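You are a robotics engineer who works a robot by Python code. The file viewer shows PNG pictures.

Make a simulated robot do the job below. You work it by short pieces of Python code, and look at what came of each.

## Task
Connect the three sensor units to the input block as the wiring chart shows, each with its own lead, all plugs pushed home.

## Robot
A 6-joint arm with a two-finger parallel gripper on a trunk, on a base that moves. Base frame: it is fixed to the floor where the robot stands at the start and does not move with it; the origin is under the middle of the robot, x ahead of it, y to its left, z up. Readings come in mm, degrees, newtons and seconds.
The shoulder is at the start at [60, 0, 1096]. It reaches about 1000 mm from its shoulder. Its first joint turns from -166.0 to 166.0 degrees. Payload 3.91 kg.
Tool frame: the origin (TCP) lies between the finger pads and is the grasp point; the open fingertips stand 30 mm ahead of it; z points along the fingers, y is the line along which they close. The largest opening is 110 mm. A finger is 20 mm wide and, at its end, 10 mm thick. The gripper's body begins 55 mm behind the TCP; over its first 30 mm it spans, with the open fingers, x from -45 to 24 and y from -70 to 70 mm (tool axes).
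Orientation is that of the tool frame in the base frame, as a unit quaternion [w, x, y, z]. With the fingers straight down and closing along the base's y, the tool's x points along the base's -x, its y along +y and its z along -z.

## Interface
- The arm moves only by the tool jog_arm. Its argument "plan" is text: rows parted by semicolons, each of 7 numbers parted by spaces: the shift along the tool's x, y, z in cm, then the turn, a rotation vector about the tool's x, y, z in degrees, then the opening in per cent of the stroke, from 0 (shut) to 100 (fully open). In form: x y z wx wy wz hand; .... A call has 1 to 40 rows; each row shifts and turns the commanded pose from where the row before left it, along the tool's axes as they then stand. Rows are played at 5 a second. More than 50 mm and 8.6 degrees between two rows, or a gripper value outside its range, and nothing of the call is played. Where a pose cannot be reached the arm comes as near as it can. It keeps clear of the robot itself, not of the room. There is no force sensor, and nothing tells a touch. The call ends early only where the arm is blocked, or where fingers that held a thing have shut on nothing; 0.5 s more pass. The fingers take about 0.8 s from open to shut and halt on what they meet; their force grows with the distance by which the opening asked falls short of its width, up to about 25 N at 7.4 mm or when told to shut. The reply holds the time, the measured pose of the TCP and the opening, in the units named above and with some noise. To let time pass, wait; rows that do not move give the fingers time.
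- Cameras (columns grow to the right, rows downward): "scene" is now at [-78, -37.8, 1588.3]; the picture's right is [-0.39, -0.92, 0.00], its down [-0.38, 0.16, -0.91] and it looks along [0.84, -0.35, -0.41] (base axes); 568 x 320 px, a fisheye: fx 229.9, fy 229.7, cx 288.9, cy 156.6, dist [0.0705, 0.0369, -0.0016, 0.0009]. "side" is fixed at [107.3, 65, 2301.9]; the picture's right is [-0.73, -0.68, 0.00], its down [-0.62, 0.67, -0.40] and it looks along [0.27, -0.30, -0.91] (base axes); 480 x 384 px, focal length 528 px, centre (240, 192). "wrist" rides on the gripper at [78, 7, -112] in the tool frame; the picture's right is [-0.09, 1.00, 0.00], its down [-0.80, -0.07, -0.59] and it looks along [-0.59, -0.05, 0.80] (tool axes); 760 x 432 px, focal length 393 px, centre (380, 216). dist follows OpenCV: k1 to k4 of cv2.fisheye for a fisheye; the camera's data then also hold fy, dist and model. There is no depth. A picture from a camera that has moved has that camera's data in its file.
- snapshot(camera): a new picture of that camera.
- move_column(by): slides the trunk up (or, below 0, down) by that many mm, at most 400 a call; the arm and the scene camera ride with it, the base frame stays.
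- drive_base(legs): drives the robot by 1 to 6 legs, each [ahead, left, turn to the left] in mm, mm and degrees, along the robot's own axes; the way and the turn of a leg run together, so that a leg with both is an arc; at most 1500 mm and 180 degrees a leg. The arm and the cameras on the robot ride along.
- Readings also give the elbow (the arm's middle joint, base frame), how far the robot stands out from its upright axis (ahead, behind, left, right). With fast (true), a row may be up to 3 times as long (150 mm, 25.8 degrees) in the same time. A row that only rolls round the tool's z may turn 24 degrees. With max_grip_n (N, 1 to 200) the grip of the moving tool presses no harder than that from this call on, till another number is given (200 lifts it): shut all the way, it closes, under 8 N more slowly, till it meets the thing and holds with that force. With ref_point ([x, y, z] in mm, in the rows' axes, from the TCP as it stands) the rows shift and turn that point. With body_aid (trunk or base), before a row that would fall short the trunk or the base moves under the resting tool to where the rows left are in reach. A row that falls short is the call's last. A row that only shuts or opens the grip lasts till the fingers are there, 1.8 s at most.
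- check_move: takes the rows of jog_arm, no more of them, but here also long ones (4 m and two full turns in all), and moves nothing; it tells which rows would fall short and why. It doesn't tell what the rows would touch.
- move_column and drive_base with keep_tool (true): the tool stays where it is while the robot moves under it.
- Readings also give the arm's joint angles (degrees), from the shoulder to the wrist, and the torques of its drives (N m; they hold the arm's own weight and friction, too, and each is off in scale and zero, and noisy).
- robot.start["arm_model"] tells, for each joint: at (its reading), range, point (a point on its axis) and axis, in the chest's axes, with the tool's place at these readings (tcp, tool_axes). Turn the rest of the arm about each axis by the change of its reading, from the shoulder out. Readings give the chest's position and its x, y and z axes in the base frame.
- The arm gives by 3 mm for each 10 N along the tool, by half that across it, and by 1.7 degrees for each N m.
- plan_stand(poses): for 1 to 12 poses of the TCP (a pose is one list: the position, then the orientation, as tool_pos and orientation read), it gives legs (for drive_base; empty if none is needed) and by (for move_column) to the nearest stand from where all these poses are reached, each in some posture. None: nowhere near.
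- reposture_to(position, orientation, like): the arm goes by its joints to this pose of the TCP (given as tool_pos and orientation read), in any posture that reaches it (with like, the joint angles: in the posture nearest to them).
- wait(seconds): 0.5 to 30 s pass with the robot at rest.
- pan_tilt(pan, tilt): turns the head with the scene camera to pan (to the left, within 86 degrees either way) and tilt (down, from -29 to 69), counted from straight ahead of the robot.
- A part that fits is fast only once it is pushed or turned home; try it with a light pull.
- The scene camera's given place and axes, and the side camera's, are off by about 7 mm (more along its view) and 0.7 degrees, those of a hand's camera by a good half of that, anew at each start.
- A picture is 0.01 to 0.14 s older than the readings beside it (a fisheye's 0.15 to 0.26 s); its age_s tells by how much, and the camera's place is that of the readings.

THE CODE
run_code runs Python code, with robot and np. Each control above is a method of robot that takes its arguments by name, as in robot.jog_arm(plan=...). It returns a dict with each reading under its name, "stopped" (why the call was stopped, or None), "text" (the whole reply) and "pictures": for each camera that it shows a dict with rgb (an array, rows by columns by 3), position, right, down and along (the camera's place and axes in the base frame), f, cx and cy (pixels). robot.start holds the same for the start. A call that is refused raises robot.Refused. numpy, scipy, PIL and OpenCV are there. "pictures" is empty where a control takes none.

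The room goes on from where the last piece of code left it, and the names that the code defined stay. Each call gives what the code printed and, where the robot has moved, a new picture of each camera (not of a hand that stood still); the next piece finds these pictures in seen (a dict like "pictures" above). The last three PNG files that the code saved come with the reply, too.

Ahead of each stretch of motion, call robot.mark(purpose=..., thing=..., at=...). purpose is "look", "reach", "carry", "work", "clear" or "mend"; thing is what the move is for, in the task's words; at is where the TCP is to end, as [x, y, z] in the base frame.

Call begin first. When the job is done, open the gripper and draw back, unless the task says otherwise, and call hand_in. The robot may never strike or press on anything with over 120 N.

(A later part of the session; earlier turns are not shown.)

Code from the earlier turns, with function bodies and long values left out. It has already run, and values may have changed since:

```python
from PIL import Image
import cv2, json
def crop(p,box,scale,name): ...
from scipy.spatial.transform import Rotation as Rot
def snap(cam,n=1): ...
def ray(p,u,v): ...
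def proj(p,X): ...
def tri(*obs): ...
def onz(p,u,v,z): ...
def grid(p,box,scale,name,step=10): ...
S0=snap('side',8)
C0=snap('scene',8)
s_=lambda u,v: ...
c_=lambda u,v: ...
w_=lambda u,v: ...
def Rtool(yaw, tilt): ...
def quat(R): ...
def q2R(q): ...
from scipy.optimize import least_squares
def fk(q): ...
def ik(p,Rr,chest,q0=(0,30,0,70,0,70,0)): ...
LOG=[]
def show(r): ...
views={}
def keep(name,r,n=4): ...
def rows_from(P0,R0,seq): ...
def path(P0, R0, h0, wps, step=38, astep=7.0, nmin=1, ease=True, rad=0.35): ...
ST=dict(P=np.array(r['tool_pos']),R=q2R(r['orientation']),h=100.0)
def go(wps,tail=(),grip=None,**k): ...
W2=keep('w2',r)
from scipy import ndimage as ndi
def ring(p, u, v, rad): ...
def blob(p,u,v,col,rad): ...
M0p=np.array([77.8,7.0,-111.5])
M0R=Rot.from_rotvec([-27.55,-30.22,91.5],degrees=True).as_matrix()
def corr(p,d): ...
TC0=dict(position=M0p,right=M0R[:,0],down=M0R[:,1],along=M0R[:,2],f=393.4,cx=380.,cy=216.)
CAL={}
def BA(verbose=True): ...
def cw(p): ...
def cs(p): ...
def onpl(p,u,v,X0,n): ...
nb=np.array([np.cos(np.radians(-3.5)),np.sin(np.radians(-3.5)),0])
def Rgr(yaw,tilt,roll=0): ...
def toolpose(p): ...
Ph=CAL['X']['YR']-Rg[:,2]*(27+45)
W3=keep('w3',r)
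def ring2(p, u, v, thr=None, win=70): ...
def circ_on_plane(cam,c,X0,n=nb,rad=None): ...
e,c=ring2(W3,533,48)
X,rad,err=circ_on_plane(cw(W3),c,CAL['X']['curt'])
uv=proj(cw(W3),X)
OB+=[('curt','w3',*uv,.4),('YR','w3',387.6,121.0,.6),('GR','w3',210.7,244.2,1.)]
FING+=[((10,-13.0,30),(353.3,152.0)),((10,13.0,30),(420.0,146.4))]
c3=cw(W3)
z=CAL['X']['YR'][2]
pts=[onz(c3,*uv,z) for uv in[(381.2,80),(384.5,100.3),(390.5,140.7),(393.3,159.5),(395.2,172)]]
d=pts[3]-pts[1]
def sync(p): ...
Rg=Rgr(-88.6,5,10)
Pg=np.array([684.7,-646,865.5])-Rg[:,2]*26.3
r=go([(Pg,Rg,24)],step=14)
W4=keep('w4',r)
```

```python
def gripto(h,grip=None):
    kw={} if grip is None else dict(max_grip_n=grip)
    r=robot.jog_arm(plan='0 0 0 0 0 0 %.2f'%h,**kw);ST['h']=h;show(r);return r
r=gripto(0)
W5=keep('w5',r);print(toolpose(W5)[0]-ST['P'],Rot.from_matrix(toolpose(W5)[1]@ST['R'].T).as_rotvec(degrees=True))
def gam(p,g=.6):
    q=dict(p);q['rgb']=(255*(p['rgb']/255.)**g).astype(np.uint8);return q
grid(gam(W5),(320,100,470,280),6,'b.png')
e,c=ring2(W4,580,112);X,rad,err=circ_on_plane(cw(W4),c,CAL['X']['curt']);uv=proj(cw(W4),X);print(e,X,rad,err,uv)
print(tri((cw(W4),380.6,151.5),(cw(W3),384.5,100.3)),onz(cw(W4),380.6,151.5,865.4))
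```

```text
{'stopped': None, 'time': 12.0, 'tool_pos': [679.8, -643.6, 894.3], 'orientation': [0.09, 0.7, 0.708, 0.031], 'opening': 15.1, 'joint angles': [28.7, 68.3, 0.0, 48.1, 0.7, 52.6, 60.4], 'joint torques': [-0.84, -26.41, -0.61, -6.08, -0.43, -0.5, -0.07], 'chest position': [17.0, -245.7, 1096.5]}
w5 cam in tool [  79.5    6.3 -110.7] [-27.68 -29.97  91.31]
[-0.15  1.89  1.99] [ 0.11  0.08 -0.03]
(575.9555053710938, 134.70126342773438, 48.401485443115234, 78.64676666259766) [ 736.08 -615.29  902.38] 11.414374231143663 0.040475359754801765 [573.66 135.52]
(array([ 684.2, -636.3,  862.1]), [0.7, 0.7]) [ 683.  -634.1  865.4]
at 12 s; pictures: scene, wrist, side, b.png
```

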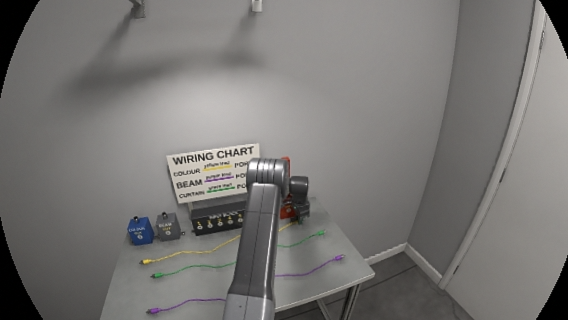

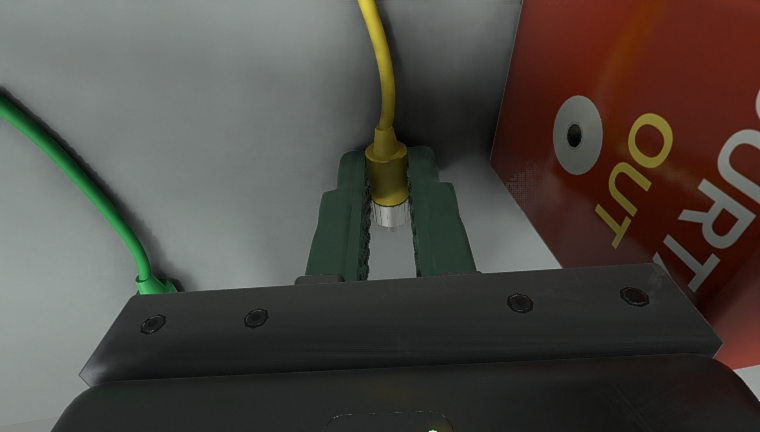

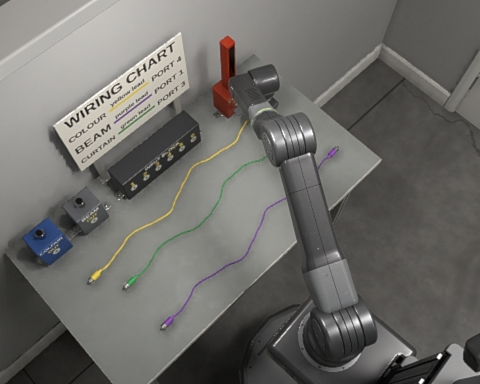

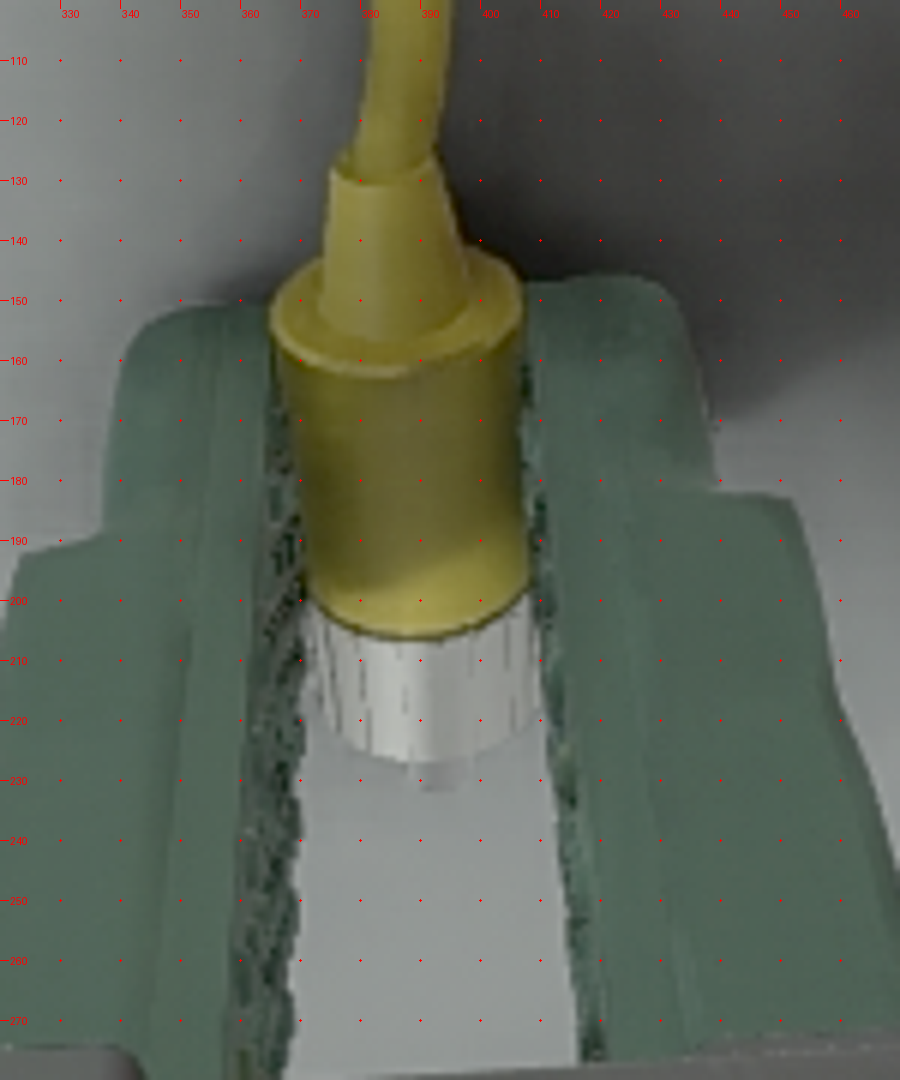

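```python
def fuse(p,r):
    a,Ra=toolpose(p);return (a+np.array(r['tool_pos']))/2,Rot.from_matrix([Ra,q2R(r['orientation'])]).mean().as_matrix()
PLUG=np.array([0,0,27.5])
Ri=Rgr(-3.5,5,0);S=CAL['X']['p4']
Ppre=S-nb*(31+22)-Ri@PLUG
robot.mark(purpose='carry',thing='yellow lead',at=Ppre.round().tolist())
r=go([(ST['P']-Rg[:,2]*45+[-8,0,0],Rg,0),((615,-560,965),Rgr(-40,5,4),0),((635,-345,950),Ri,0),(Ppre,Ri,0)],step=32)
W6=keep('w6',r);print(toolpose(W6)[0]-ST['P'],Rot.from_matrix(toolpose(W6)[1]@ST['R'].T).as_rotvec(degrees=True))
grid(gam(W6),(320,100,470,290),6,'b.png')
```

```text
{'stopped': None, 'time': 16.3, 'tool_pos': [698.9, -330.6, 931.9], 'orientation': [0.041, 0.032, 0.999, 0.0], 'opening': 15.0, 'joint angles': [2.3, 56.7, 0.0, 66.0, 0.0, 52.5, 1.6], 'joint torques': [0.44, -25.13, -0.62, -6.91, -0.71, -0.17, -0.15], 'chest position': [18.0, -243.7, 1095.3]}
19 rows; err [0.1 2.5 0.1] [ 0.17  0.29 -0.16]
w6 cam in tool [  77.5    7.  -111.3] [-27.7  -30.05  91.41]
[ 0.54  2.98 -0.12] [0.31 0.28 0.  ]
at 16 s; pictures: scene, wrist, side, b.png
```

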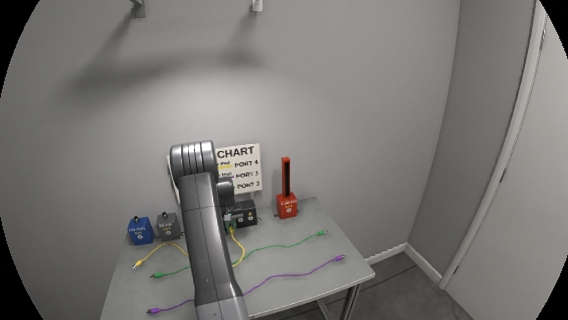

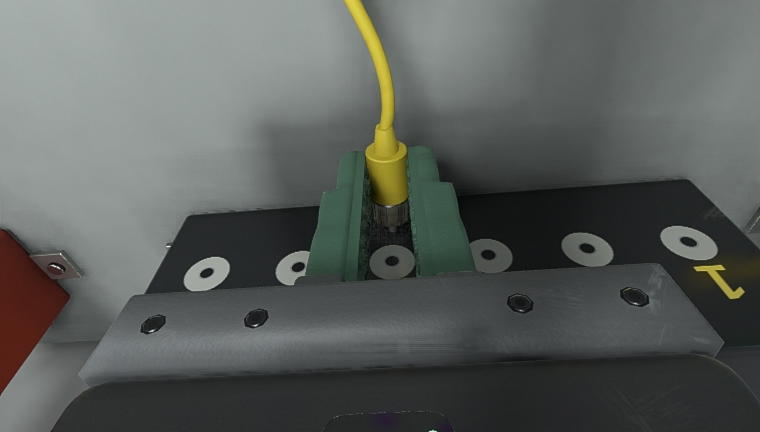

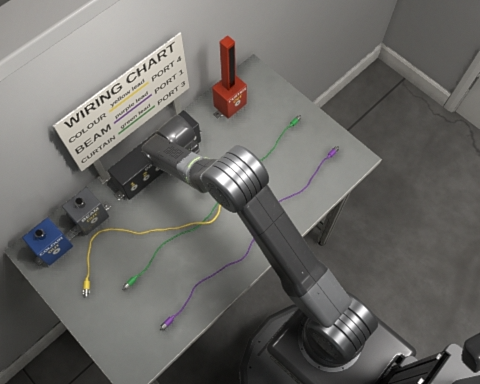

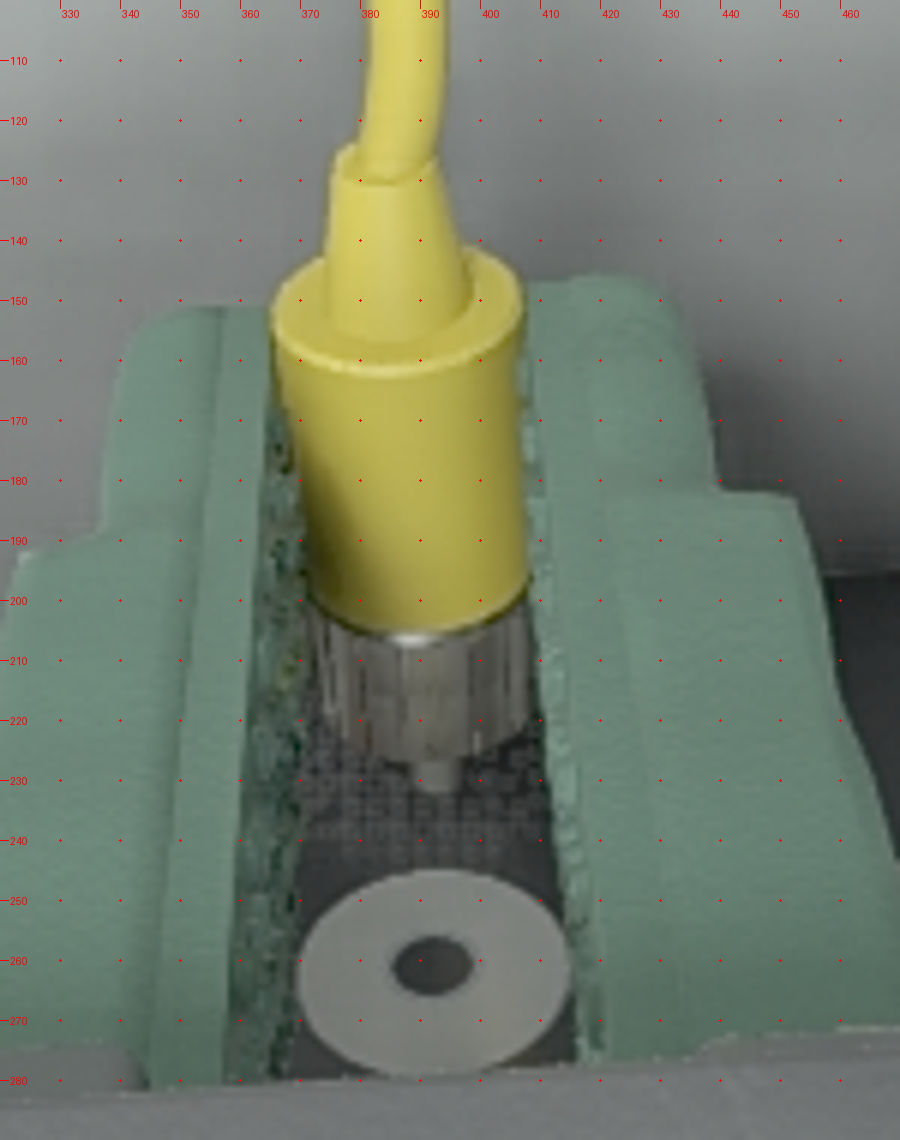

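```python
def disc_fit(p,cam,X0,rad=11.2,n=nb,fixr=None,win=1.6):
    # sub-pixel edge of the socket disc round its predicted place, fitted as a circle in the face's plane
    g=p['rgb'].astype(float).min(2);e1=np.cross([0,0,1],n);X=np.array(X0,float)
    for it,w in enumerate((4.0,win,0.9)):
        pts=[]
        for a in np.linspace(0,2*np.pi,90,endpoint=False):
            t=np.arange(rad-w-1,rad+w+1,0.04);Q=X+np.outer(t,e1*np.cos(a)+np.array([0,0,np.sin(a)]))
            d=Q-cam['position'];zz=d@cam['along'];uu=cam['cx']+cam['f']*(d@cam['right'])/zz;vv=cam['cy']+cam['f']*(d@cam['down'])/zz
            val=ndi.map_coordinates(g,[vv-.5,uu-.5],order=1);dd=ndi.gaussian_filter1d(val,7,order=1);dd[:25]=0;dd[-25:]=0;i=dd.argmin()
            if dd[i]<-0.35 and vv[i]<296-(uu[i]-132)*33/528-2: pts.append((uu[i],vv[i]))
        pts=np.array(pts);X,rr,err=circ_on_plane(cam,np.repeat(pts,3,0),X,n,fixr);rad=fixr or rr
    return X,rad,err,len(pts),proj(cam,X)
c6=cw(W6)
for n,uv in dict(p1=(689,242),p2=(587,247.5),p3=(488.5,254.5),p4=(392,261),p5=(298,267),p6=(207,272.5)).items():
    o=disc_fit(W6,c6,onpl(c6,*uv,CAL['X'][n],nb));print(n,o);OB.append((n,'w6',*o[4],.3 if n in('p1','p2','p4','p6') else .6))
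o=disc_fit(W4,cw(W4),CAL['X']['curt']);print(o);OB+=[('curt','w4',*o[4],.4),('YR','w4',382.7,174.3,.8)]
import inspect
def BA(verbose=True):
    names=sorted({o[0] for o in OB});wv=sorted({o[1] for o in OB if o[1][0]=='w'})
    X0=[]
    for n in names:
        ob=[(views[o[1]],o[2],o[3]) for o in OB if o[0]==n]
        X0.append(CAL['X'][n] if n in CAL['X'] else tri(*ob)[0] if len(ob)>1 else onz(*ob[0],865))
    def unpack(x):
        return x[:6],x[6:12],x[12:18],x[18:20],{v:x[20+6*i:26+6*i] for i,v in enumerate(wv)},{n:x[20+6*len(wv)+3*i:][:3] for i,n in enumerate(names)}
    def f(x):
        dw,ds,dc,fg,dv,X=unpack(x);res=[]
        cams={v:corr(corr(views[v],dv[v]),dw) for v in wv};cams['s']=corr(S0,ds);cams['c0']=corr(C0,dc)
        for n,v,u,w,sg in OB: res+=list((proj(cams[v],X[n])-[u,w])/sg)
        tc=corr(TC0,dw)
        for Xf,uv in FING: res+=list((proj(tc,np.array(Xf)+[np.sign(Xf[0])*fg[0],0,fg[1]])-uv)/.6)
        res+=list(dw/[3,3,4,.3,.3,.3])+list(ds/[6,6,10,.6,.6,.6])+list(dc/[6,6,10,.6,.6,.6])+list(fg/[.5,.7])
        for v in wv:
            res+=list(dv[v]/([.7]*3+[.1]*3));a,Ra=toolpose(corr(views[v],dv[v]))
            res+=list((a-views[v]['P'])/.7)+list(Rot.from_matrix(Ra@views[v]['R'].T).as_rotvec(degrees=True)/.12)
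        pl=[X[n][2] for n in names if n[:2] in('PL','PR','GL','GR','YL','YR')];res+=list((np.array(pl)-np.mean(pl))/.3)
        for i in range(2,6): res+=list((X['p%d'%i]-(X['p1']+(X['p6']-X['p1'])*(i-1)/5))/.1)
        res+=[(X['p1'][2]-X['p6'][2])/.1]+[(X[n][2]-X['p1'][2])/3 for n in('colour','beam','curt')]
        return np.array(res)
    r=least_squares(f,np.r_[np.zeros(20+6*len(wv)),np.ravel(X0)],x_scale='jac')
    dw,ds,dc,fg,dv,X=unpack(r.x);sd=np.sqrt(np.diag(np.linalg.inv(r.jac.T@r.jac)));sw,_,_,_,_,sX=unpack(sd)
    CAL.update(dw=dw,ds=ds,dc=dc,X=X,TC=corr(TC0,dw),dv=dv)
    print('cost',round(r.cost,1),'dw',dw.round(2),sw.round(2),'fg',fg.round(2),'ds',ds.round(1))
    if verbose:
        for n in names: print(n,X[n].round(1),sX[n].round(1))
        for i,o in enumerate(OB):
            if np.abs(r.fun[2*i:2*i+2]).max()>2: print('big',o,r.fun[2*i:2*i+2].round(1))
        print({v:dv[v].round(2).tolist() for v in wv})
BA()
def cv_(v): return corr(corr(views[v],CAL['dv'].get(v,np.zeros(6))),CAL['dw'])
for v,ns in(('w6',('p1','p2','p4','p6')),('w2',('p1','p2','p4')),('w3',('curt',)),('w4',('curt',))):
    for n in ns: print(v,n,disc_fit(views[v],cv_(v),CAL['X'][n])[:4])
print([onpl(cv_('w6'),*uv,CAL['X']['p4'],nb) for uv in[(187.5,215),(690,179.5)]])
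```

```text
p1 (array([ 762.88, -194.59,  904.77]), np.float64(11.387634183850535), np.float64(0.059104296612485285), 78, array([688.23, 242.31]))
p2 (array([ 759.97, -241.54,  904.72]), np.float64(11.360322291790114), np.float64(0.022483140856147443), 77, array([586.97, 248.94]))
p3 (array([ 757.06, -288.42,  904.58]), np.float64(11.31480986691392), np.float64(0.06829078130744293), 59, array([488.35, 255.26]))
p4 (array([ 754.15, -335.33,  904.51]), np.float64(11.32340868415612), np.float64(0.06437745452371768), 78, array([392.15, 261.52]))
p5 (array([ 751.03, -385.5 ,  903.73]), np.float64(8.2730273545114), np.float64(0.29823137820690304), 70, array([292.11, 266.98]))
p6 (array([ 748.33, -429.  ,  904.37]), np.float64(11.383689188703329), np.float64(0.058676497143347994), 78, array([207.06, 273.58]))
(array([ 736.08, -615.43,  902.32]), np.float64(11.580141843446418), np.float64(0.039967903178016684), 90, array([573.42, 135.82]))
cost 72.2 dw [-2.67 -2.13 -1.44  0.1  -0.18 -0.11] [0.22 0.52 0.61 0.12 0.07 0.07] fg [-0.4  -0.14] ds [-0.1 -0.4  8.9  0.2  0.2  0.2]
GL [574.8  -7.3 866.7] [1.4 0.9 1.3]
GR [ 573.4 -700.7  866.6] [0.7 1.1 1.3]
PL [421.6   0.1 866.7] [0.9 0.7 1.3]
PR [ 415.5 -695.5  866.7] [2.  2.3 1.3]
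YL [659.6  48.  866.7] [1.5 0.8 1.3]
YR [ 683.6 -646.   866.7] [0.5 0.8 1.3]
beam [768.1 -54.1 907.2] [2.6 1.9 3.2]
colour [774.7  76.2 907.2] [2.7 1.9 3.2]
curt [ 734.8 -615.   905.9] [1.  0.9 1.6]
p1 [ 759.5 -198.4  907.2] [0.9 0.6 1.1]
p2 [ 756.7 -244.3  907.2] [0.9 0.5 1.1]
p3 [ 753.8 -290.1  907.2] [0.9 0.4 1.1]
p4 [ 751.  -336.   907.2] [0.9 0.4 1.1]
p5 [ 748.  -382.2  907.2] [0.9 0.5 1.1]
p6 [ 745.3 -427.8  907.2] [0.9 0.6 1.1]
big ('p5', 'w6', np.float64(292.11051914696986), np.float64(266.98423887213283), 0.6) [8.5 1. ]
big ('p6', 'w6', np.float64(207.05932542664468), np.float64(273.57782437013446), 0.3) [-2.1 -0.2]
{'w0': [-0.46, 0.37, -0.39, -0.07, 0.04, -0.0], 'w1': [-0.19, -0.26, -0.58, 0.03, -0.03, 0.02], 'w2': [0.71, 0.41, -0.09, 0.04, 0.03, -0.0], 'w3': [-0.55, 0.81, -0.48, -0.06, -0.02, -0.02], 'w4': [0.6, 1.38, -0.01, -0.01, 0.04, 0.05], 'w6': [-0.26, -0.03, 0.28, -0.0, -0.14, -0.02]}
w6 p1 (array([ 759.49, -198.48,  907.23]), np.float64(11.094357229014088), np.float64(0.05841538439220173), 78)
w6 p2 (array([ 756.66, -244.21,  907.27]), np.float64(11.083829628067274), np.float64(0.026341748746272486), 78)
w6 p4 (array([ 750.99, -335.74,  907.22]), np.float64(11.076416079725826), np.float64(0.0798036231659589), 78)
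w6 p6 (array([ 745.3 , -427.44,  907.26]), np.float64(11.157177998246633), np.float64(0.05836802124916396), 78)
w2 p1 (array([ 759.48, -198.59,  906.9 ]), np.float64(11.110406006378192), np.float64(0.09755784911696619), 90)
w2 p2 (array([ 756.64, -244.49,  906.94]), np.float64(11.171852239620245), np.float64(0.09795943467508295), 90)
w2 p4 (array([ 750.96, -336.21,  906.99]), np.float64(11.130956153552196), np.float64(0.13482012555792444), 90)
w3 curt (array([ 734.76, -615.06,  905.93]), np.float64(11.32106767939904), np.float64(0.022002583689670452), 90)
w4 curt (array([ 734.77, -614.99,  905.88]), np.float64(11.287342033577366), np.float64(0.05380305394642004), 90)
[array([ 743.68, -455.22,  859.81]), array([ 761.05, -171.29,  861.34])]
at 16 s; pictures: none, as the robot has not moved
```

```python
def colmap(p,col):
    a=p['rgb'].astype(float)+4;Rr,G,B=a[...,0],a[...,1],a[...,2]
    return {'y':(np.minimum(Rr,G)-B),'g':(G-np.maximum(Rr,B)),'p':(np.minimum(Rr,B)-G)}[col]
def projN(cam,Q):
    d=Q-cam['position'];z=d@cam['along'];return np.c_[cam['cx']+cam['f']*(d@cam['right'])/z,cam['cy']+cam['f']*(d@cam['down'])/z]
def circle(C,ax,r,cam,angs):
    up=cam['position']-C;up-=ax*(up@ax);up/=np.linalg.norm(up);sd=np.cross(ax,up);a=np.radians(angs)
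    return C+r*(np.outer(np.cos(a),up)+np.outer(np.sin(a),sd))
DIM=dict(r=8.25,L=22.4,nut=11.6,pin=9.0)
def plug_curves(cam,C,ax,D):
    r,L=D['r'],D['L'];cs_=[]
    cs_.append(circle(C-ax*L/2,ax,r,cam,np.linspace(100,135,6)));cs_.append(circle(C-ax*L/2,ax,r,cam,np.linspace(-135,-100,6)))
    cs_.append(circle(C+ax*L/2,ax,r,cam,np.linspace(-70,70,20)))
    up=cam['position']-C;up-=ax*(up@ax);a=np.degrees(np.arccos(r/np.linalg.norm(up)))
    for sg in(1,-1): cs_.append(np.vstack([circle(C+ax*t,ax,r,cam,[sg*a]) for t in np.linspace(-L/2+1,L/2-1.5,14)]))
    return [projN(cam,q) for q in cs_]
def fit_plug(p,cam,col,par,x0,D=DIM,prior=None,name=None,wins=(4,2,1.5)):
    m=colmap(p,col);x=np.array(x0,float)
    for w in wins:
        C,ax,Dx=par(x);cv=plug_curves(cam,C,ax,Dx);mid=proj(cam,C);E=[];N=[];Wt=[]
        for q in cv:
            t=np.gradient(q,axis=0);n=np.c_[t[:,1],-t[:,0]];n/=np.linalg.norm(n,axis=1)[:,None];n*=np.sign(((q-mid)*n).sum(1))[:,None]
            for a,b in zip(q,n):
                tt=np.arange(-w-2,w+2,.1);val=ndi.map_coordinates(m,[a[1]-.5+tt*b[1],a[0]-.5+tt*b[0]],order=1);dd=ndi.gaussian_filter1d(val,6,order=1);dd[:20]=0;dd[-20:]=0;i=dd.argmin()
                E.append(a+tt[i]*b);N.append(b);Wt.append(float(dd[i]<-.4))
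        E,N,Wt=map(np.array,(E,N,Wt))
        def f(x):
            C,ax,Dx=par(x);return np.r_[((np.vstack(plug_curves(cam,C,ax,Dx))-E)*N).sum(1)*Wt/.3,prior(x) if prior else []]
        rr=least_squares(f,x,loss='soft_l1');x=rr.x
    sd=np.sqrt(np.diag(np.linalg.pinv(rr.jac.T@rr.jac)));C,ax,Dx=par(x)
    if name:
        u,v=proj(cam,C+ax*8).astype(int);box=(u-70,v-80,u+70,v+80);k=6
        im=np.array(Image.fromarray(gam(p)['rgb']).crop(box).resize((140*k,160*k),Image.BICUBIC))
        ex=[projN(cam,circle(C+ax*t,ax,rad,cam,np.linspace(-180,180,30))) for t,rad in[(-Dx['L']/2,Dx['r']),(Dx['L']/2+Dx['nut'],Dx['r']),(Dx['L']/2+Dx['nut']+Dx['pin'],1.5),(-Dx['L']/2-10,3.3)]]
        for q in np.vstack(plug_curves(cam,C,ax,Dx)+ex): cv2.circle(im,tuple(((q-box[:2])*k).round().astype(int).tolist()),1,(255,0,0),-1)
        Image.fromarray(im).save(name)
    print('fit',x.round(2),'sd',sd.round(2),'rms',np.sqrt(np.mean(rr.fun**2)).round(2),int(Wt.sum()));return x
hd=lambda a:np.array([np.cos(np.radians(a)),np.sin(np.radians(a)),0])
ZP=CAL['X']['YR'][2]
for v in('w3','w4'):
    fit_plug(views[v],cv_(v),'y',lambda x:(np.array([x[0],x[1],ZP]),hd(x[2]),dict(DIM,r=x[3],L=x[4])),[*CAL['X']['YR'][:2],-88.6,8.2,22.4],name=v+'.png')
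def inhand(x):
    a,b=np.radians(x[3]),np.radians(x[4]);return np.array(x[:3]),np.array([-np.cos(a)*np.cos(b),np.sin(b),np.sin(a)*np.cos(b)]),DIM
for v in('w5','w6'):
    x=fit_plug(views[v],CAL['TC'],'y',inhand,[0,0,27.5,5,0],prior=lambda x:[(x[3]-5)/1.0],name='h.png')
```

```text
fit [ 683.58 -645.82  -88.46    8.13   21.04] sd [0.03 0.04 0.29 0.03 0.1 ] rms 0.41 60
fit [ 683.68 -645.18  -87.94    8.07   20.96] sd [0.02 0.04 0.25 0.03 0.1 ] rms 0.7 60
fit [-3.45 -0.27 33.4   4.32 -0.4 ] sd [0.24 0.04 0.4  1.06 0.35] rms 1.63 60
fit [-3.86 -0.31 34.26  3.56  0.08] sd [0.26 0.04 0.45 1.46 0.42] rms 1.6 60
at 16 s; pictures: w3.png, w4.png, h.png
```

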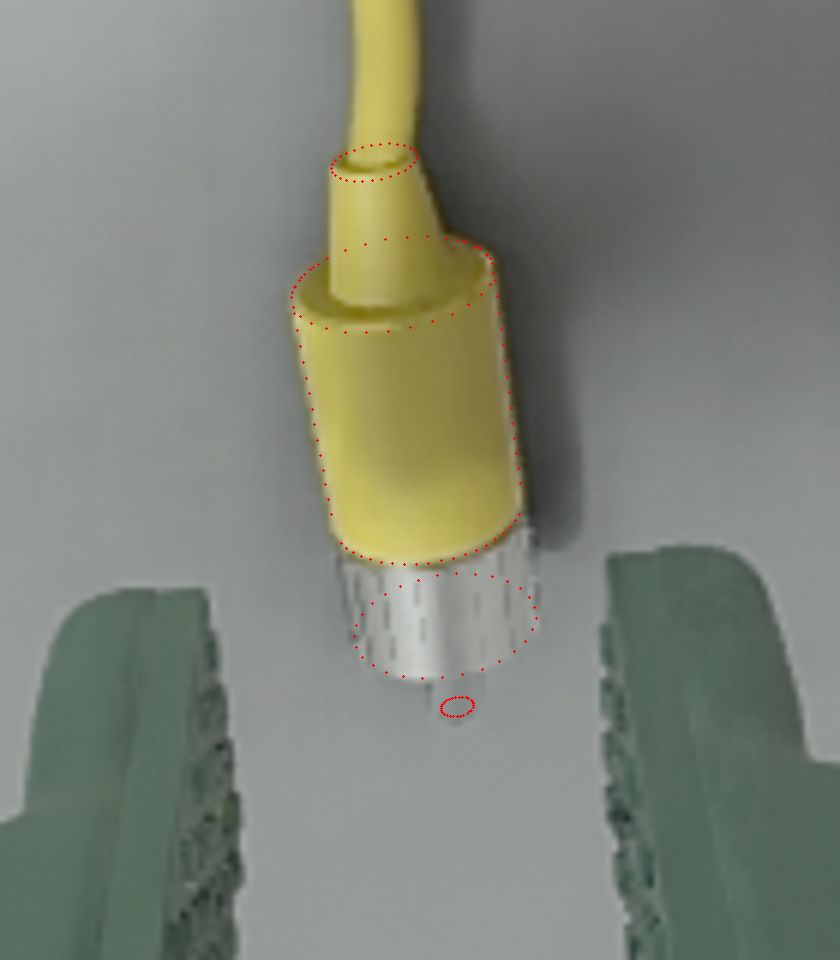

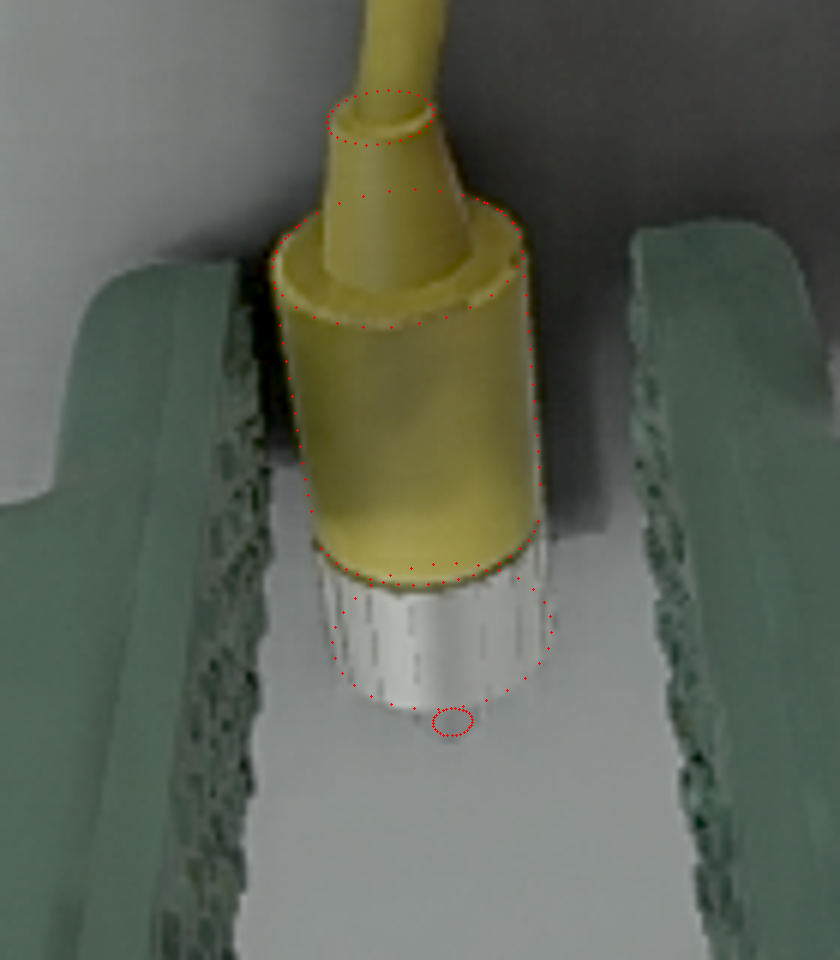

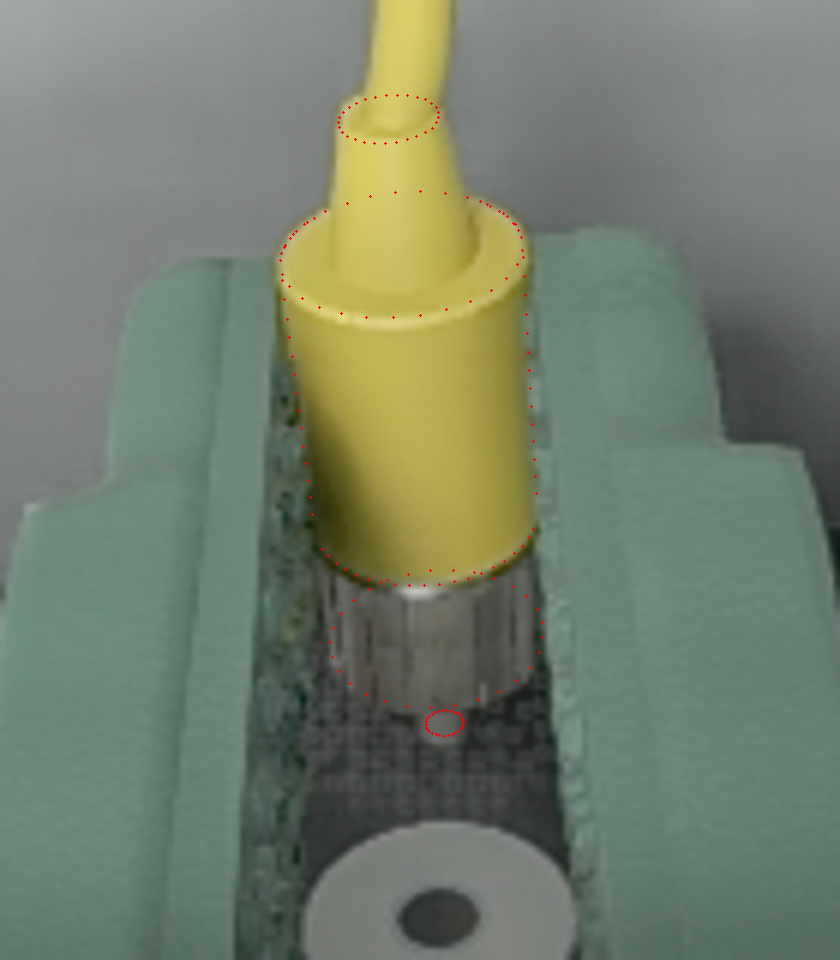

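```python
OB=[o for o in OB if o[:2] not in(('p5','w6'),('YR','w4'),('YR','w3'))]
OB+=[('YR','w3',*proj(cv_('w3'),[683.58,-645.82,ZP]),.3),('YR','w4',*proj(cv_('w4'),[683.68,-645.18,ZP]),.3)]
for v,n in(('w2','p1'),('w2','p2'),('w2','p4'),('w2','p5'),('w2','p6'),('w3','curt')):
    uv=disc_fit(views[v],cv_(v),CAL['X'][n])[4];OB=[o for o in OB if o[:2]!=(n,v)]+[(n,v,*uv,.3)]
BA();ZP=CAL['X']['YR'][2]
for v in('w3','w4'):
    x=fit_plug(views[v],cv_(v),'y',lambda x:(np.array([x[0],x[1],ZP]),hd(x[2]),dict(DIM,r=x[3],L=x[4])),[*CAL['X']['YR'][:2],-88.6,8.1,21])
a,Ra=toolpose(corr(W4,CAL['dv']['w4']));print('plug in tool at w4',Ra.T@(np.r_[x[:2],ZP]-a))
for v,ns in(('w6',('p1','p2','p4','p6')),('w2',('p1','p2','p4')),('w3',('curt',)),('w4',('curt',))):
    for n in ns: print(v,n,disc_fit(views[v],cv_(v),CAL['X'][n])[:4])
print([onpl(cv_('w6'),*uv,CAL['X']['p4'],nb) for uv in[(187.5,215),(690,179.5)]])
DIM.update(r=8.0,L=20.8,nut=11.6,pin=9.8)
for v in('w4','w5','w6'):
    x=fit_plug(views[v],CAL['TC'],'y',inhand,[0,-2 if v=='w4' else 0,27.5,5,0],prior=lambda x:[(x[3]-5)/1.0],name='h.png')
```

```text
cost 28.5 dw [-2.82 -2.23 -1.51  0.06 -0.14 -0.07] [0.22 0.52 0.61 0.12 0.07 0.07] fg [-0.39 -0.16] ds [-0.3 -0.5  9.3  0.1  0.2  0.3]
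GL [575.6  -7.2 866.1] [1.4 0.9 1.3]
GR [ 573.4 -700.7  866.1] [0.7 1.1 1.2]
PL [422.1   0.2 866.2] [0.9 0.7 1.3]
PR [ 415.6 -695.3  866.1] [2.  2.3 1.3]
YL [660.6  48.1 866.1] [1.5 0.8 1.3]
YR [ 683.8 -645.9  866.1] [0.4 0.8 1.2]
beam [768.6 -54.1 907.1] [2.6 1.9 3.2]
colour [775.3  76.3 907.1] [2.7 1.9 3.2]
curt [ 734.4 -614.6  906.5] [0.8 0.8 1.3]
p1 [ 759.9 -198.2  907.1] [0.9 0.6 1. ]
p2 [ 757.  -244.1  907.1] [0.9 0.5 1. ]
p3 [ 754.1 -290.   907.1] [0.8 0.4 1. ]
p4 [ 751.2 -335.9  907.1] [0.8 0.4 1. ]
p5 [ 748.3 -381.8  907.1] [0.8 0.5 1. ]
p6 [ 745.4 -427.7  907.1] [0.8 0.6 1. ]
{'w0': [-0.44, 0.38, -0.4, -0.07, 0.04, -0.01], 'w1': [-0.21, -0.26, -0.63, 0.02, -0.05, 0.02], 'w2': [0.8, 0.37, -0.12, 0.05, 0.03, 0.02], 'w3': [-0.52, 0.63, -0.35, -0.04, -0.03, -0.0], 'w4': [0.63, 1.5, -0.15, -0.03, 0.05, 0.03], 'w6': [-0.43, -0.06, 0.26, -0.0, -0.12, -0.01]}
fit [ 683.77 -645.94  -88.47    8.15   21.09] sd [0.03 0.04 0.29 0.03 0.1 ] rms 0.4 60
fit [ 683.78 -645.79  -87.94    8.13   21.1 ] sd [0.02 0.04 0.24 0.03 0.1 ] rms 0.68 60
plug in tool at w4 [ 0.24 -2.19 27.65]
w6 p1 (array([ 759.88, -198.21,  907.07]), np.float64(11.127954653581881), np.float64(0.057359780960318574), 78)
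w6 p2 (array([ 756.98, -244.11,  907.09]), np.float64(11.111519069972223), np.float64(0.024579467909219943), 77)
w6 p4 (array([ 751.17, -335.9 ,  907.04]), np.float64(11.093728644269255), np.float64(0.06504623451036906), 78)
w6 p6 (array([ 745.38, -427.7 ,  907.04]), np.float64(11.167759340474486), np.float64(0.059057269676031865), 78)
w2 p1 (array([ 759.88, -198.23,  907.  ]), np.float64(11.118239591410685), np.float64(0.0973123624204284), 90)
w2 p2 (array([ 756.98, -244.18,  907.02]), np.float64(11.175951577012333), np.float64(0.09873804587021429), 90)
w2 p4 (array([ 751.17, -335.98,  907.1 ]), np.float64(11.130678919533073), np.float64(0.13901452951699422), 90)
w3 curt (array([ 734.44, -614.6 ,  906.54]), np.float64(11.251557607133503), np.float64(0.023350741698727084), 90)
w4 curt (array([ 734.43, -614.7 ,  906.5 ]), np.float64(11.23411446389822), np.float64(0.051475810985065706), 90)
[array([ 743.86, -455.52,  859.42]), array([ 761.25, -171.1 ,  861.33])]
fit [ 1.44 -2.09 25.56  5.8   0.73] sd [0.18 0.03 0.3  0.98 0.26] rms 0.7 60
fit [ 0.83 -0.01 26.    4.1  -0.13] sd [0.23 0.04 0.38 1.12 0.34] rms 2.2 60
fit [ 0.43 -0.07 26.81  3.76  0.14] sd [0.23 0.04 0.39 1.24 0.38] rms 1.94 60
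at 16 s; pictures: h.png
```

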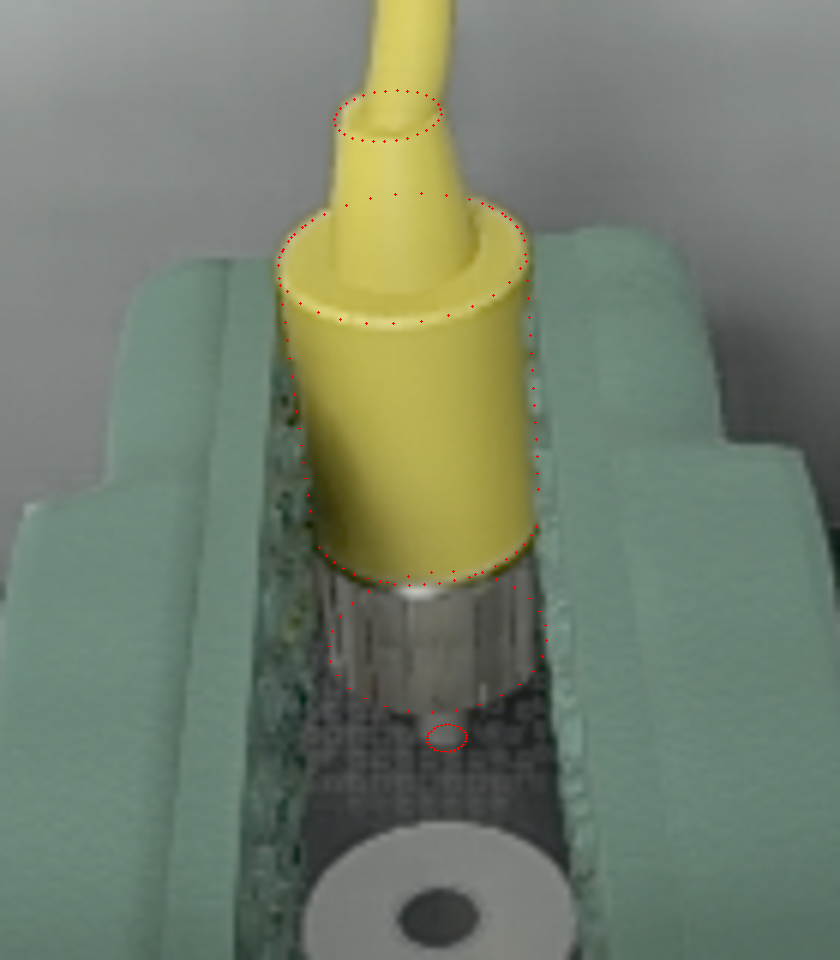

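```python
ZP=867.2
def truepose(v): return toolpose(corr(views[v],CAL['dv'][v]))
ST['P'],ST['R']=truepose('w6')
PLUG=np.array([0.9,-0.05,26.3]);nb=hd(-3.6);Ri=Rgr(-3.6,5,0);S=CAL['X']['p4']
TIP=DIM['L']/2+DIM['nut']+DIM['pin'];NUT=DIM['L']/2+DIM['nut']
Bm=np.array([nb,np.cross([0,0,1],nb),[0,0,1]])
print('socket - plug centre',Bm@(S-(ST['P']+ST['R']@PLUG)))
Pt=S-nb*(TIP+2)-Ri@PLUG
robot.mark(purpose='carry',thing='yellow lead',at=Pt.round().tolist())
r=go([(Pt,Ri,0)],step=8)
W7=keep('w7',r);grid(gam(W7),(340,170,450,280),9,'b.png')
def locate(p,r,names):
    # the tool's pose from the readings and the sockets in view
    P0,R0=fuse(p,r);TC=CAL['TC']
    def camat(x):
        Rr=Rot.from_rotvec(x[3:],degrees=True).as_matrix()@R0;q=dict(TC);q['position']=P0+x[:3]+Rr@TC['position']
        for k in('right','down','along'): q[k]=Rr@TC[k]
        return q,Rr
    c0=camat(np.zeros(6))[0];ob=[]
    for n in names:
        o=disc_fit(p,c0,CAL['X'][n]);print(n,o[0],round(o[1],2),round(o[2],2),o[3]);ob.append(o[4])
    rr=least_squares(lambda x:np.r_[np.ravel([proj(camat(x)[0],CAL['X'][n])-u for n,u in zip(names,ob)])/.2,x[:3]/.6,x[3:]/.09])
    print('shift',rr.x);return P0+rr.x[:3],camat(rr.x)[1]
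Pn,Rn=locate(W7,r,['p1','p2','p6']);print('socket - plug centre',Bm@(S-(Pn+Rn@PLUG)),Rot.from_matrix(Rn@Ri.T).as_rotvec(degrees=True))
```

```text
socket - plug centre [50.79 -1.81  1.87]
{'stopped': None, 'time': 17.6, 'tool_pos': [715.3, -334.5, 935.1], 'orientation': [0.045, 0.031, 0.999, -0.002], 'opening': 15.0, 'joint angles': [2.5, 57.8, 0.0, 62.9, -0.2, 54.1, 1.4], 'joint torques': [0.54, -25.86, -0.6, -6.66, -0.83, -0.08, -0.04], 'chest position': [18.0, -243.7, 1095.3]}
4 rows; err [-0.8 -0.9  1.8] [-0.08 -0.16  0.04]
w7 cam in tool [  77.4    6.8 -110.5] [-27.58 -30.06  91.54]
p1 [ 759.79 -199.61  908.37] 11.01 0.06 90
p2 [ 756.93 -244.95  908.46] 10.99 0.06 90
p6 [ 745.47 -426.21  908.66] 11.01 0.06 90
Traceback (most recent call last):
  File "code19", line 25, in <module>
    Pn,Rn=locate(W7,r,['p1','p2','p6']);print('socket - plug centre',Bm@(S-(Pn+Rn@PLUG)),Rot.from_matrix(Rn@Ri.T).as_rotvec(degrees=True))
          ~~~~~~^^^^^^^^^^^^^^^^^^^^^^^
  File "code19", line 23, in locate
    rr=least_squares(lambda x:np.r_[np.ravel([proj(camat(x)[0],CAL['X'][n])-u for n,u in zip(names,ob)])/.2,x[:3]/.6,x[3:]/.09])
TypeError: least_squares() missing 1 required positional argument: 'x0'
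at 18 s; pictures: scene, wrist, side, b.png
```

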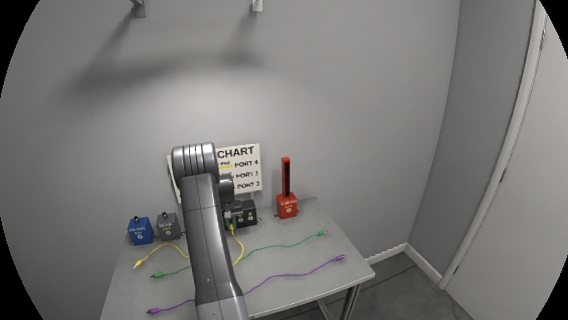

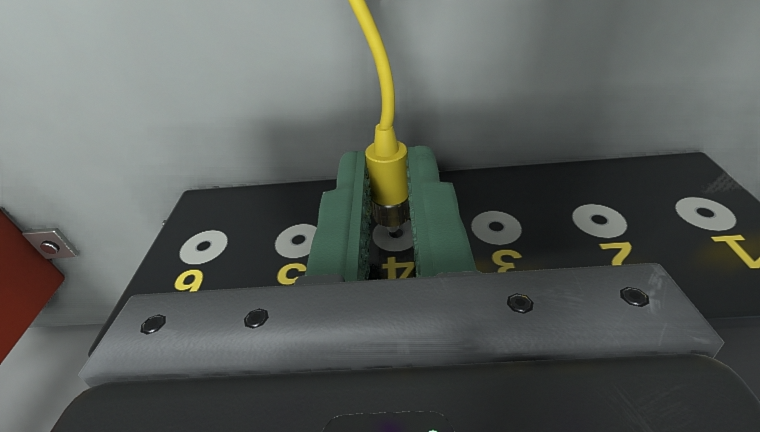

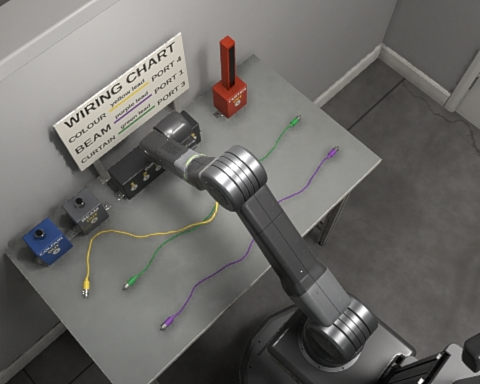

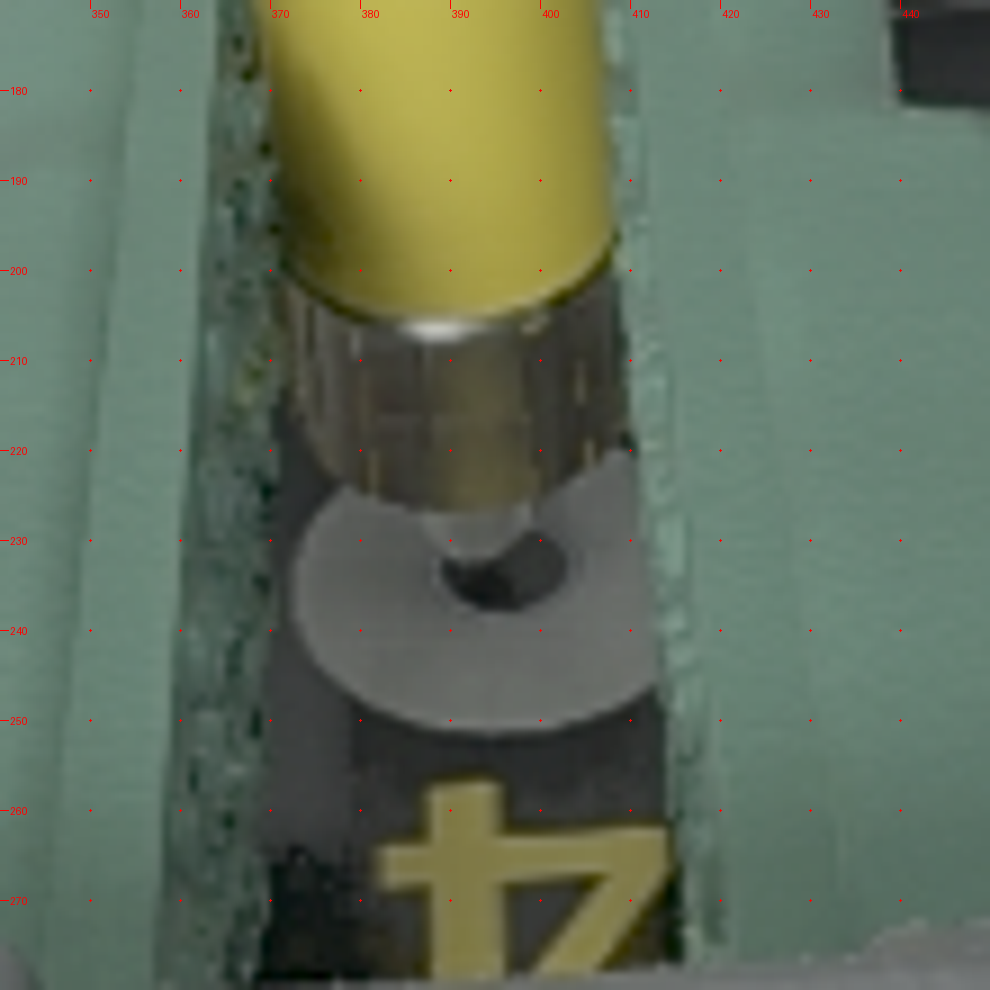

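```python
def camof(P,Rr):
    TC=CAL['TC'];q=dict(TC);q['position']=P+Rr@TC['position']
    for k in('right','down','along'): q[k]=Rr@TC[k]
    return q
def locate(p,r,names):
    P0,R0=fuse(p,r)
    def camat(x):
        Rr=Rot.from_rotvec(x[3:],degrees=True).as_matrix()@R0;return camof(P0+x[:3],Rr),Rr
    c0=camat(np.zeros(6))[0];ob=[]
    for n in names:
        o=disc_fit(p,c0,CAL['X'][n]);print(n,o[0],round(o[1],2),round(o[2],2),o[3]);ob.append(o[4])
    rr=least_squares(lambda x:np.r_[np.ravel([proj(camat(x)[0],CAL['X'][n])-u for n,u in zip(names,ob)])/.2,x[:3]/.8,x[3:]/.09],np.zeros(6))
    print('shift',rr.x,'cost',round(rr.cost,1));return P0+rr.x[:3],camat(rr.x)[1]
Pn,Rn=locate(W7,r,['p1','p2','p3','p6']);print('socket - plug centre',Bm@(S-(Pn+Rn@PLUG)),TIP,NUT,Rot.from_matrix(Rn@Ri.T).as_rotvec(degrees=True))
```

```text
p1 [ 759.79 -199.61  908.37] 11.01 0.06 90
p2 [ 756.93 -244.95  908.46] 10.99 0.06 90
p3 [ 754.06 -290.28  908.48] 11.0 0.06 90
p6 [ 745.47 -426.21  908.66] 11.01 0.06 90
shift [-1.59 -0.14  0.16  0.04  0.01 -0.02] cost 2.2
socket - plug centre [35.83  1.11 -1.38] 31.8 22.0 [ 0.03 -0.11  0.04]
at 18 s; pictures: none, as the robot has not moved
```

```python
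ST['P'],ST['R']=Pn,Rn
at=lambda d:S-nb*d-Ri@PLUG
def play(seq,grip=None):
    kw={} if grip is None else dict(max_grip_n=grip)
    r=robot.jog_arm(plan=rows_from(ST['P'],ST['R'],seq),**kw)
    ST.update(P=seq[-1][0],R=seq[-1][1],h=seq[-1][2]);LOG.append((dict(ST),r))
    show(r);print(len(seq),'rows; err',(np.array(r['tool_pos'])-ST['P']).round(1),Rot.from_matrix(q2R(r['orientation'])@ST['R'].T).as_rotvec(degrees=True).round(2));return r
robot.mark(purpose='work',thing='yellow plug into port 4',at=at(NUT).round().tolist())
r=play([(at(d),Ri,0) for d in(34,32,29,26,23,21,19.5)])
W8=keep('w8',r);grid(gam(W8),(330,120,450,270),7,'b.png')
Pn,Rn=locate(W8,r,['p1','p2','p3','p6']);print('socket - plug centre',Bm@(S-(Pn+Rn@PLUG)),TIP,NUT,Rot.from_matrix(Rn@Ri.T).as_rotvec(degrees=True))
x=fit_plug(W8,CAL['TC'],'y',inhand,[0.5,0,26.5,5,0],prior=lambda x:[(x[3]-5)/3.0])
```

```text
{'stopped': None, 'time': 19.3, 'tool_pos': [725.3, -334.7, 934.6], 'orientation': [0.037, 0.031, 0.999, -0.003], 'opening': 15.1, 'joint angles': [2.4, 59.8, 0.0, 59.1, -0.3, 56.9, 1.6], 'joint torques': [0.12, -25.52, -0.65, -11.58, -1.15, -3.46, -0.12], 'chest position': [15.7, -244.2, 1095.4]}
7 rows; err [-5.  -0.2  1.3] [-0.16  0.76  0.04]
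w8 cam in tool [  78.2    5.8 -110. ] [-27.67 -30.24  91.54]
p1 [ 759.84 -198.84  906.54] 11.21 0.06 90
p2 [ 756.94 -244.88  906.61] 11.15 0.05 90
p3 [ 754.02 -290.92  906.68] 11.17 0.06 90
p6 [ 745.29 -429.07  906.89] 11.2 0.06 90
shift [ 0.45  1.03 -0.12  0.07 -0.01 -0.01] cost 1.4
socket - plug centre [24.51  0.04 -0.43] 31.8 22.0 [-0.06  0.71  0.01]
fit [ 0.74 -0.05 26.42  2.1   0.08] sd [0.26 0.05 0.43 2.02 0.48] rms 2.03 57
at 20 s; pictures: scene, wrist, side, b.png
```

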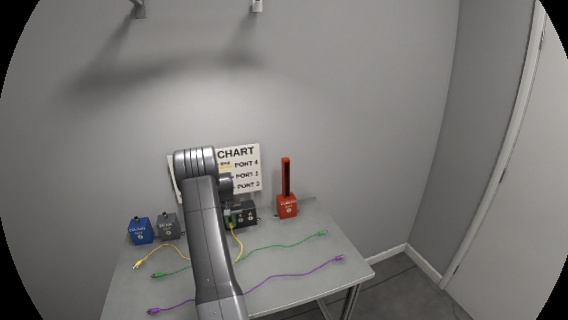

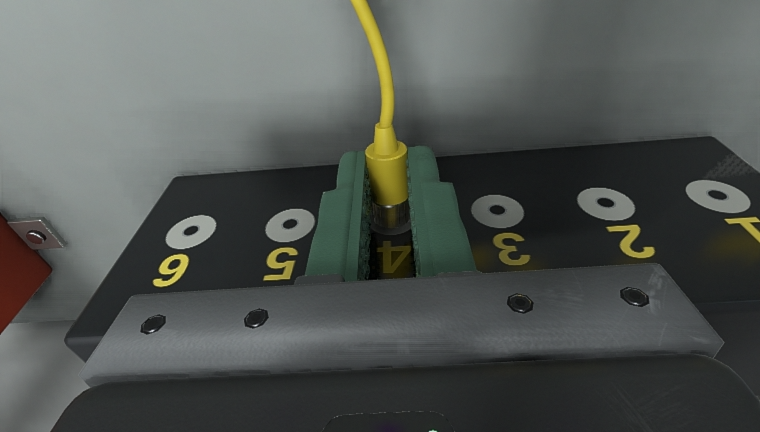

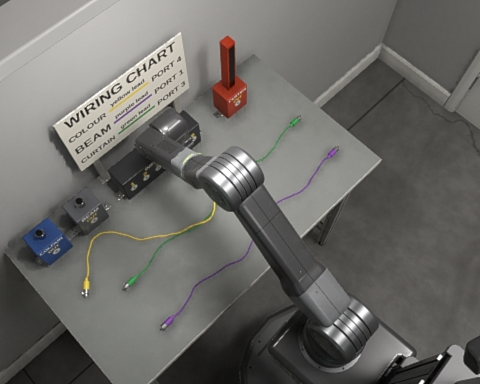

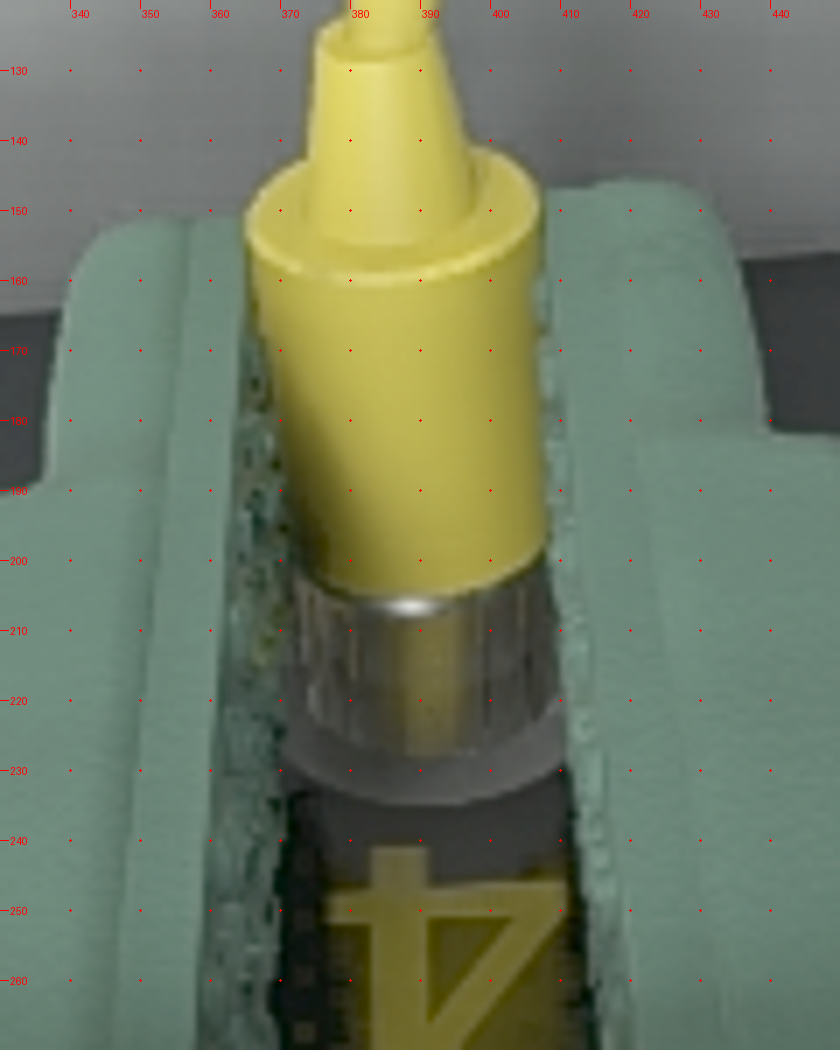

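```python
r=play([(at(d),Ri,0) for d in(17.7,16)])
W9=keep('w9',r);grid(gam(W9),(330,120,450,270),7,'b.png')
Pn,Rn=locate(W9,r,['p1','p2','p3','p6']);print('socket - plug centre',Bm@(S-(Pn+Rn@PLUG)),TIP,NUT,Rot.from_matrix(Rn@Ri.T).as_rotvec(degrees=True))
x=fit_plug(W9,CAL['TC'],'y',inhand,[0.5,0,26.5,5,0],prior=lambda x:[(x[3]-5)/3.0])
```

```text
{'stopped': None, 'time': 20.1, 'tool_pos': [725.5, -334.7, 934.8], 'orientation': [0.035, 0.031, 0.999, -0.003], 'opening': 15.0, 'joint angles': [2.4, 60.0, 0.0, 58.5, -0.3, 57.5, 1.7], 'joint torques': [-1.58, -26.4, -0.39, -13.75, -1.32, -4.75, -0.11], 'chest position': [16.4, -244.8, 1096.4]}
2 rows; err [-8.3  0.1  1.5] [-0.16  0.99  0.04]
w9 cam in tool [  76.6    6.1 -110.4] [-27.59 -30.09  91.56]
p1 [ 759.82 -199.14  907.25] 11.16 0.05 90
p2 [ 756.93 -245.05  907.4 ] 11.12 0.06 90
p3 [ 754.02 -290.9   907.54] 11.1 0.05 90
p6 [ 745.34 -428.21  907.94] 11.13 0.06 90
shift [-0.18  0.84 -0.31  0.08 -0.   -0.06] cost 1.4
socket - plug centre [24.42  0.04 -0.56] 31.8 22.0 [-0.02  1.01 -0.03]
fit [ 0.72 -0.04 26.45  1.72  0.12] sd [0.25 0.06 0.41 2.13 0.52] rms 2.16 56
at 20 s; pictures: scene, wrist, side, b.png
```

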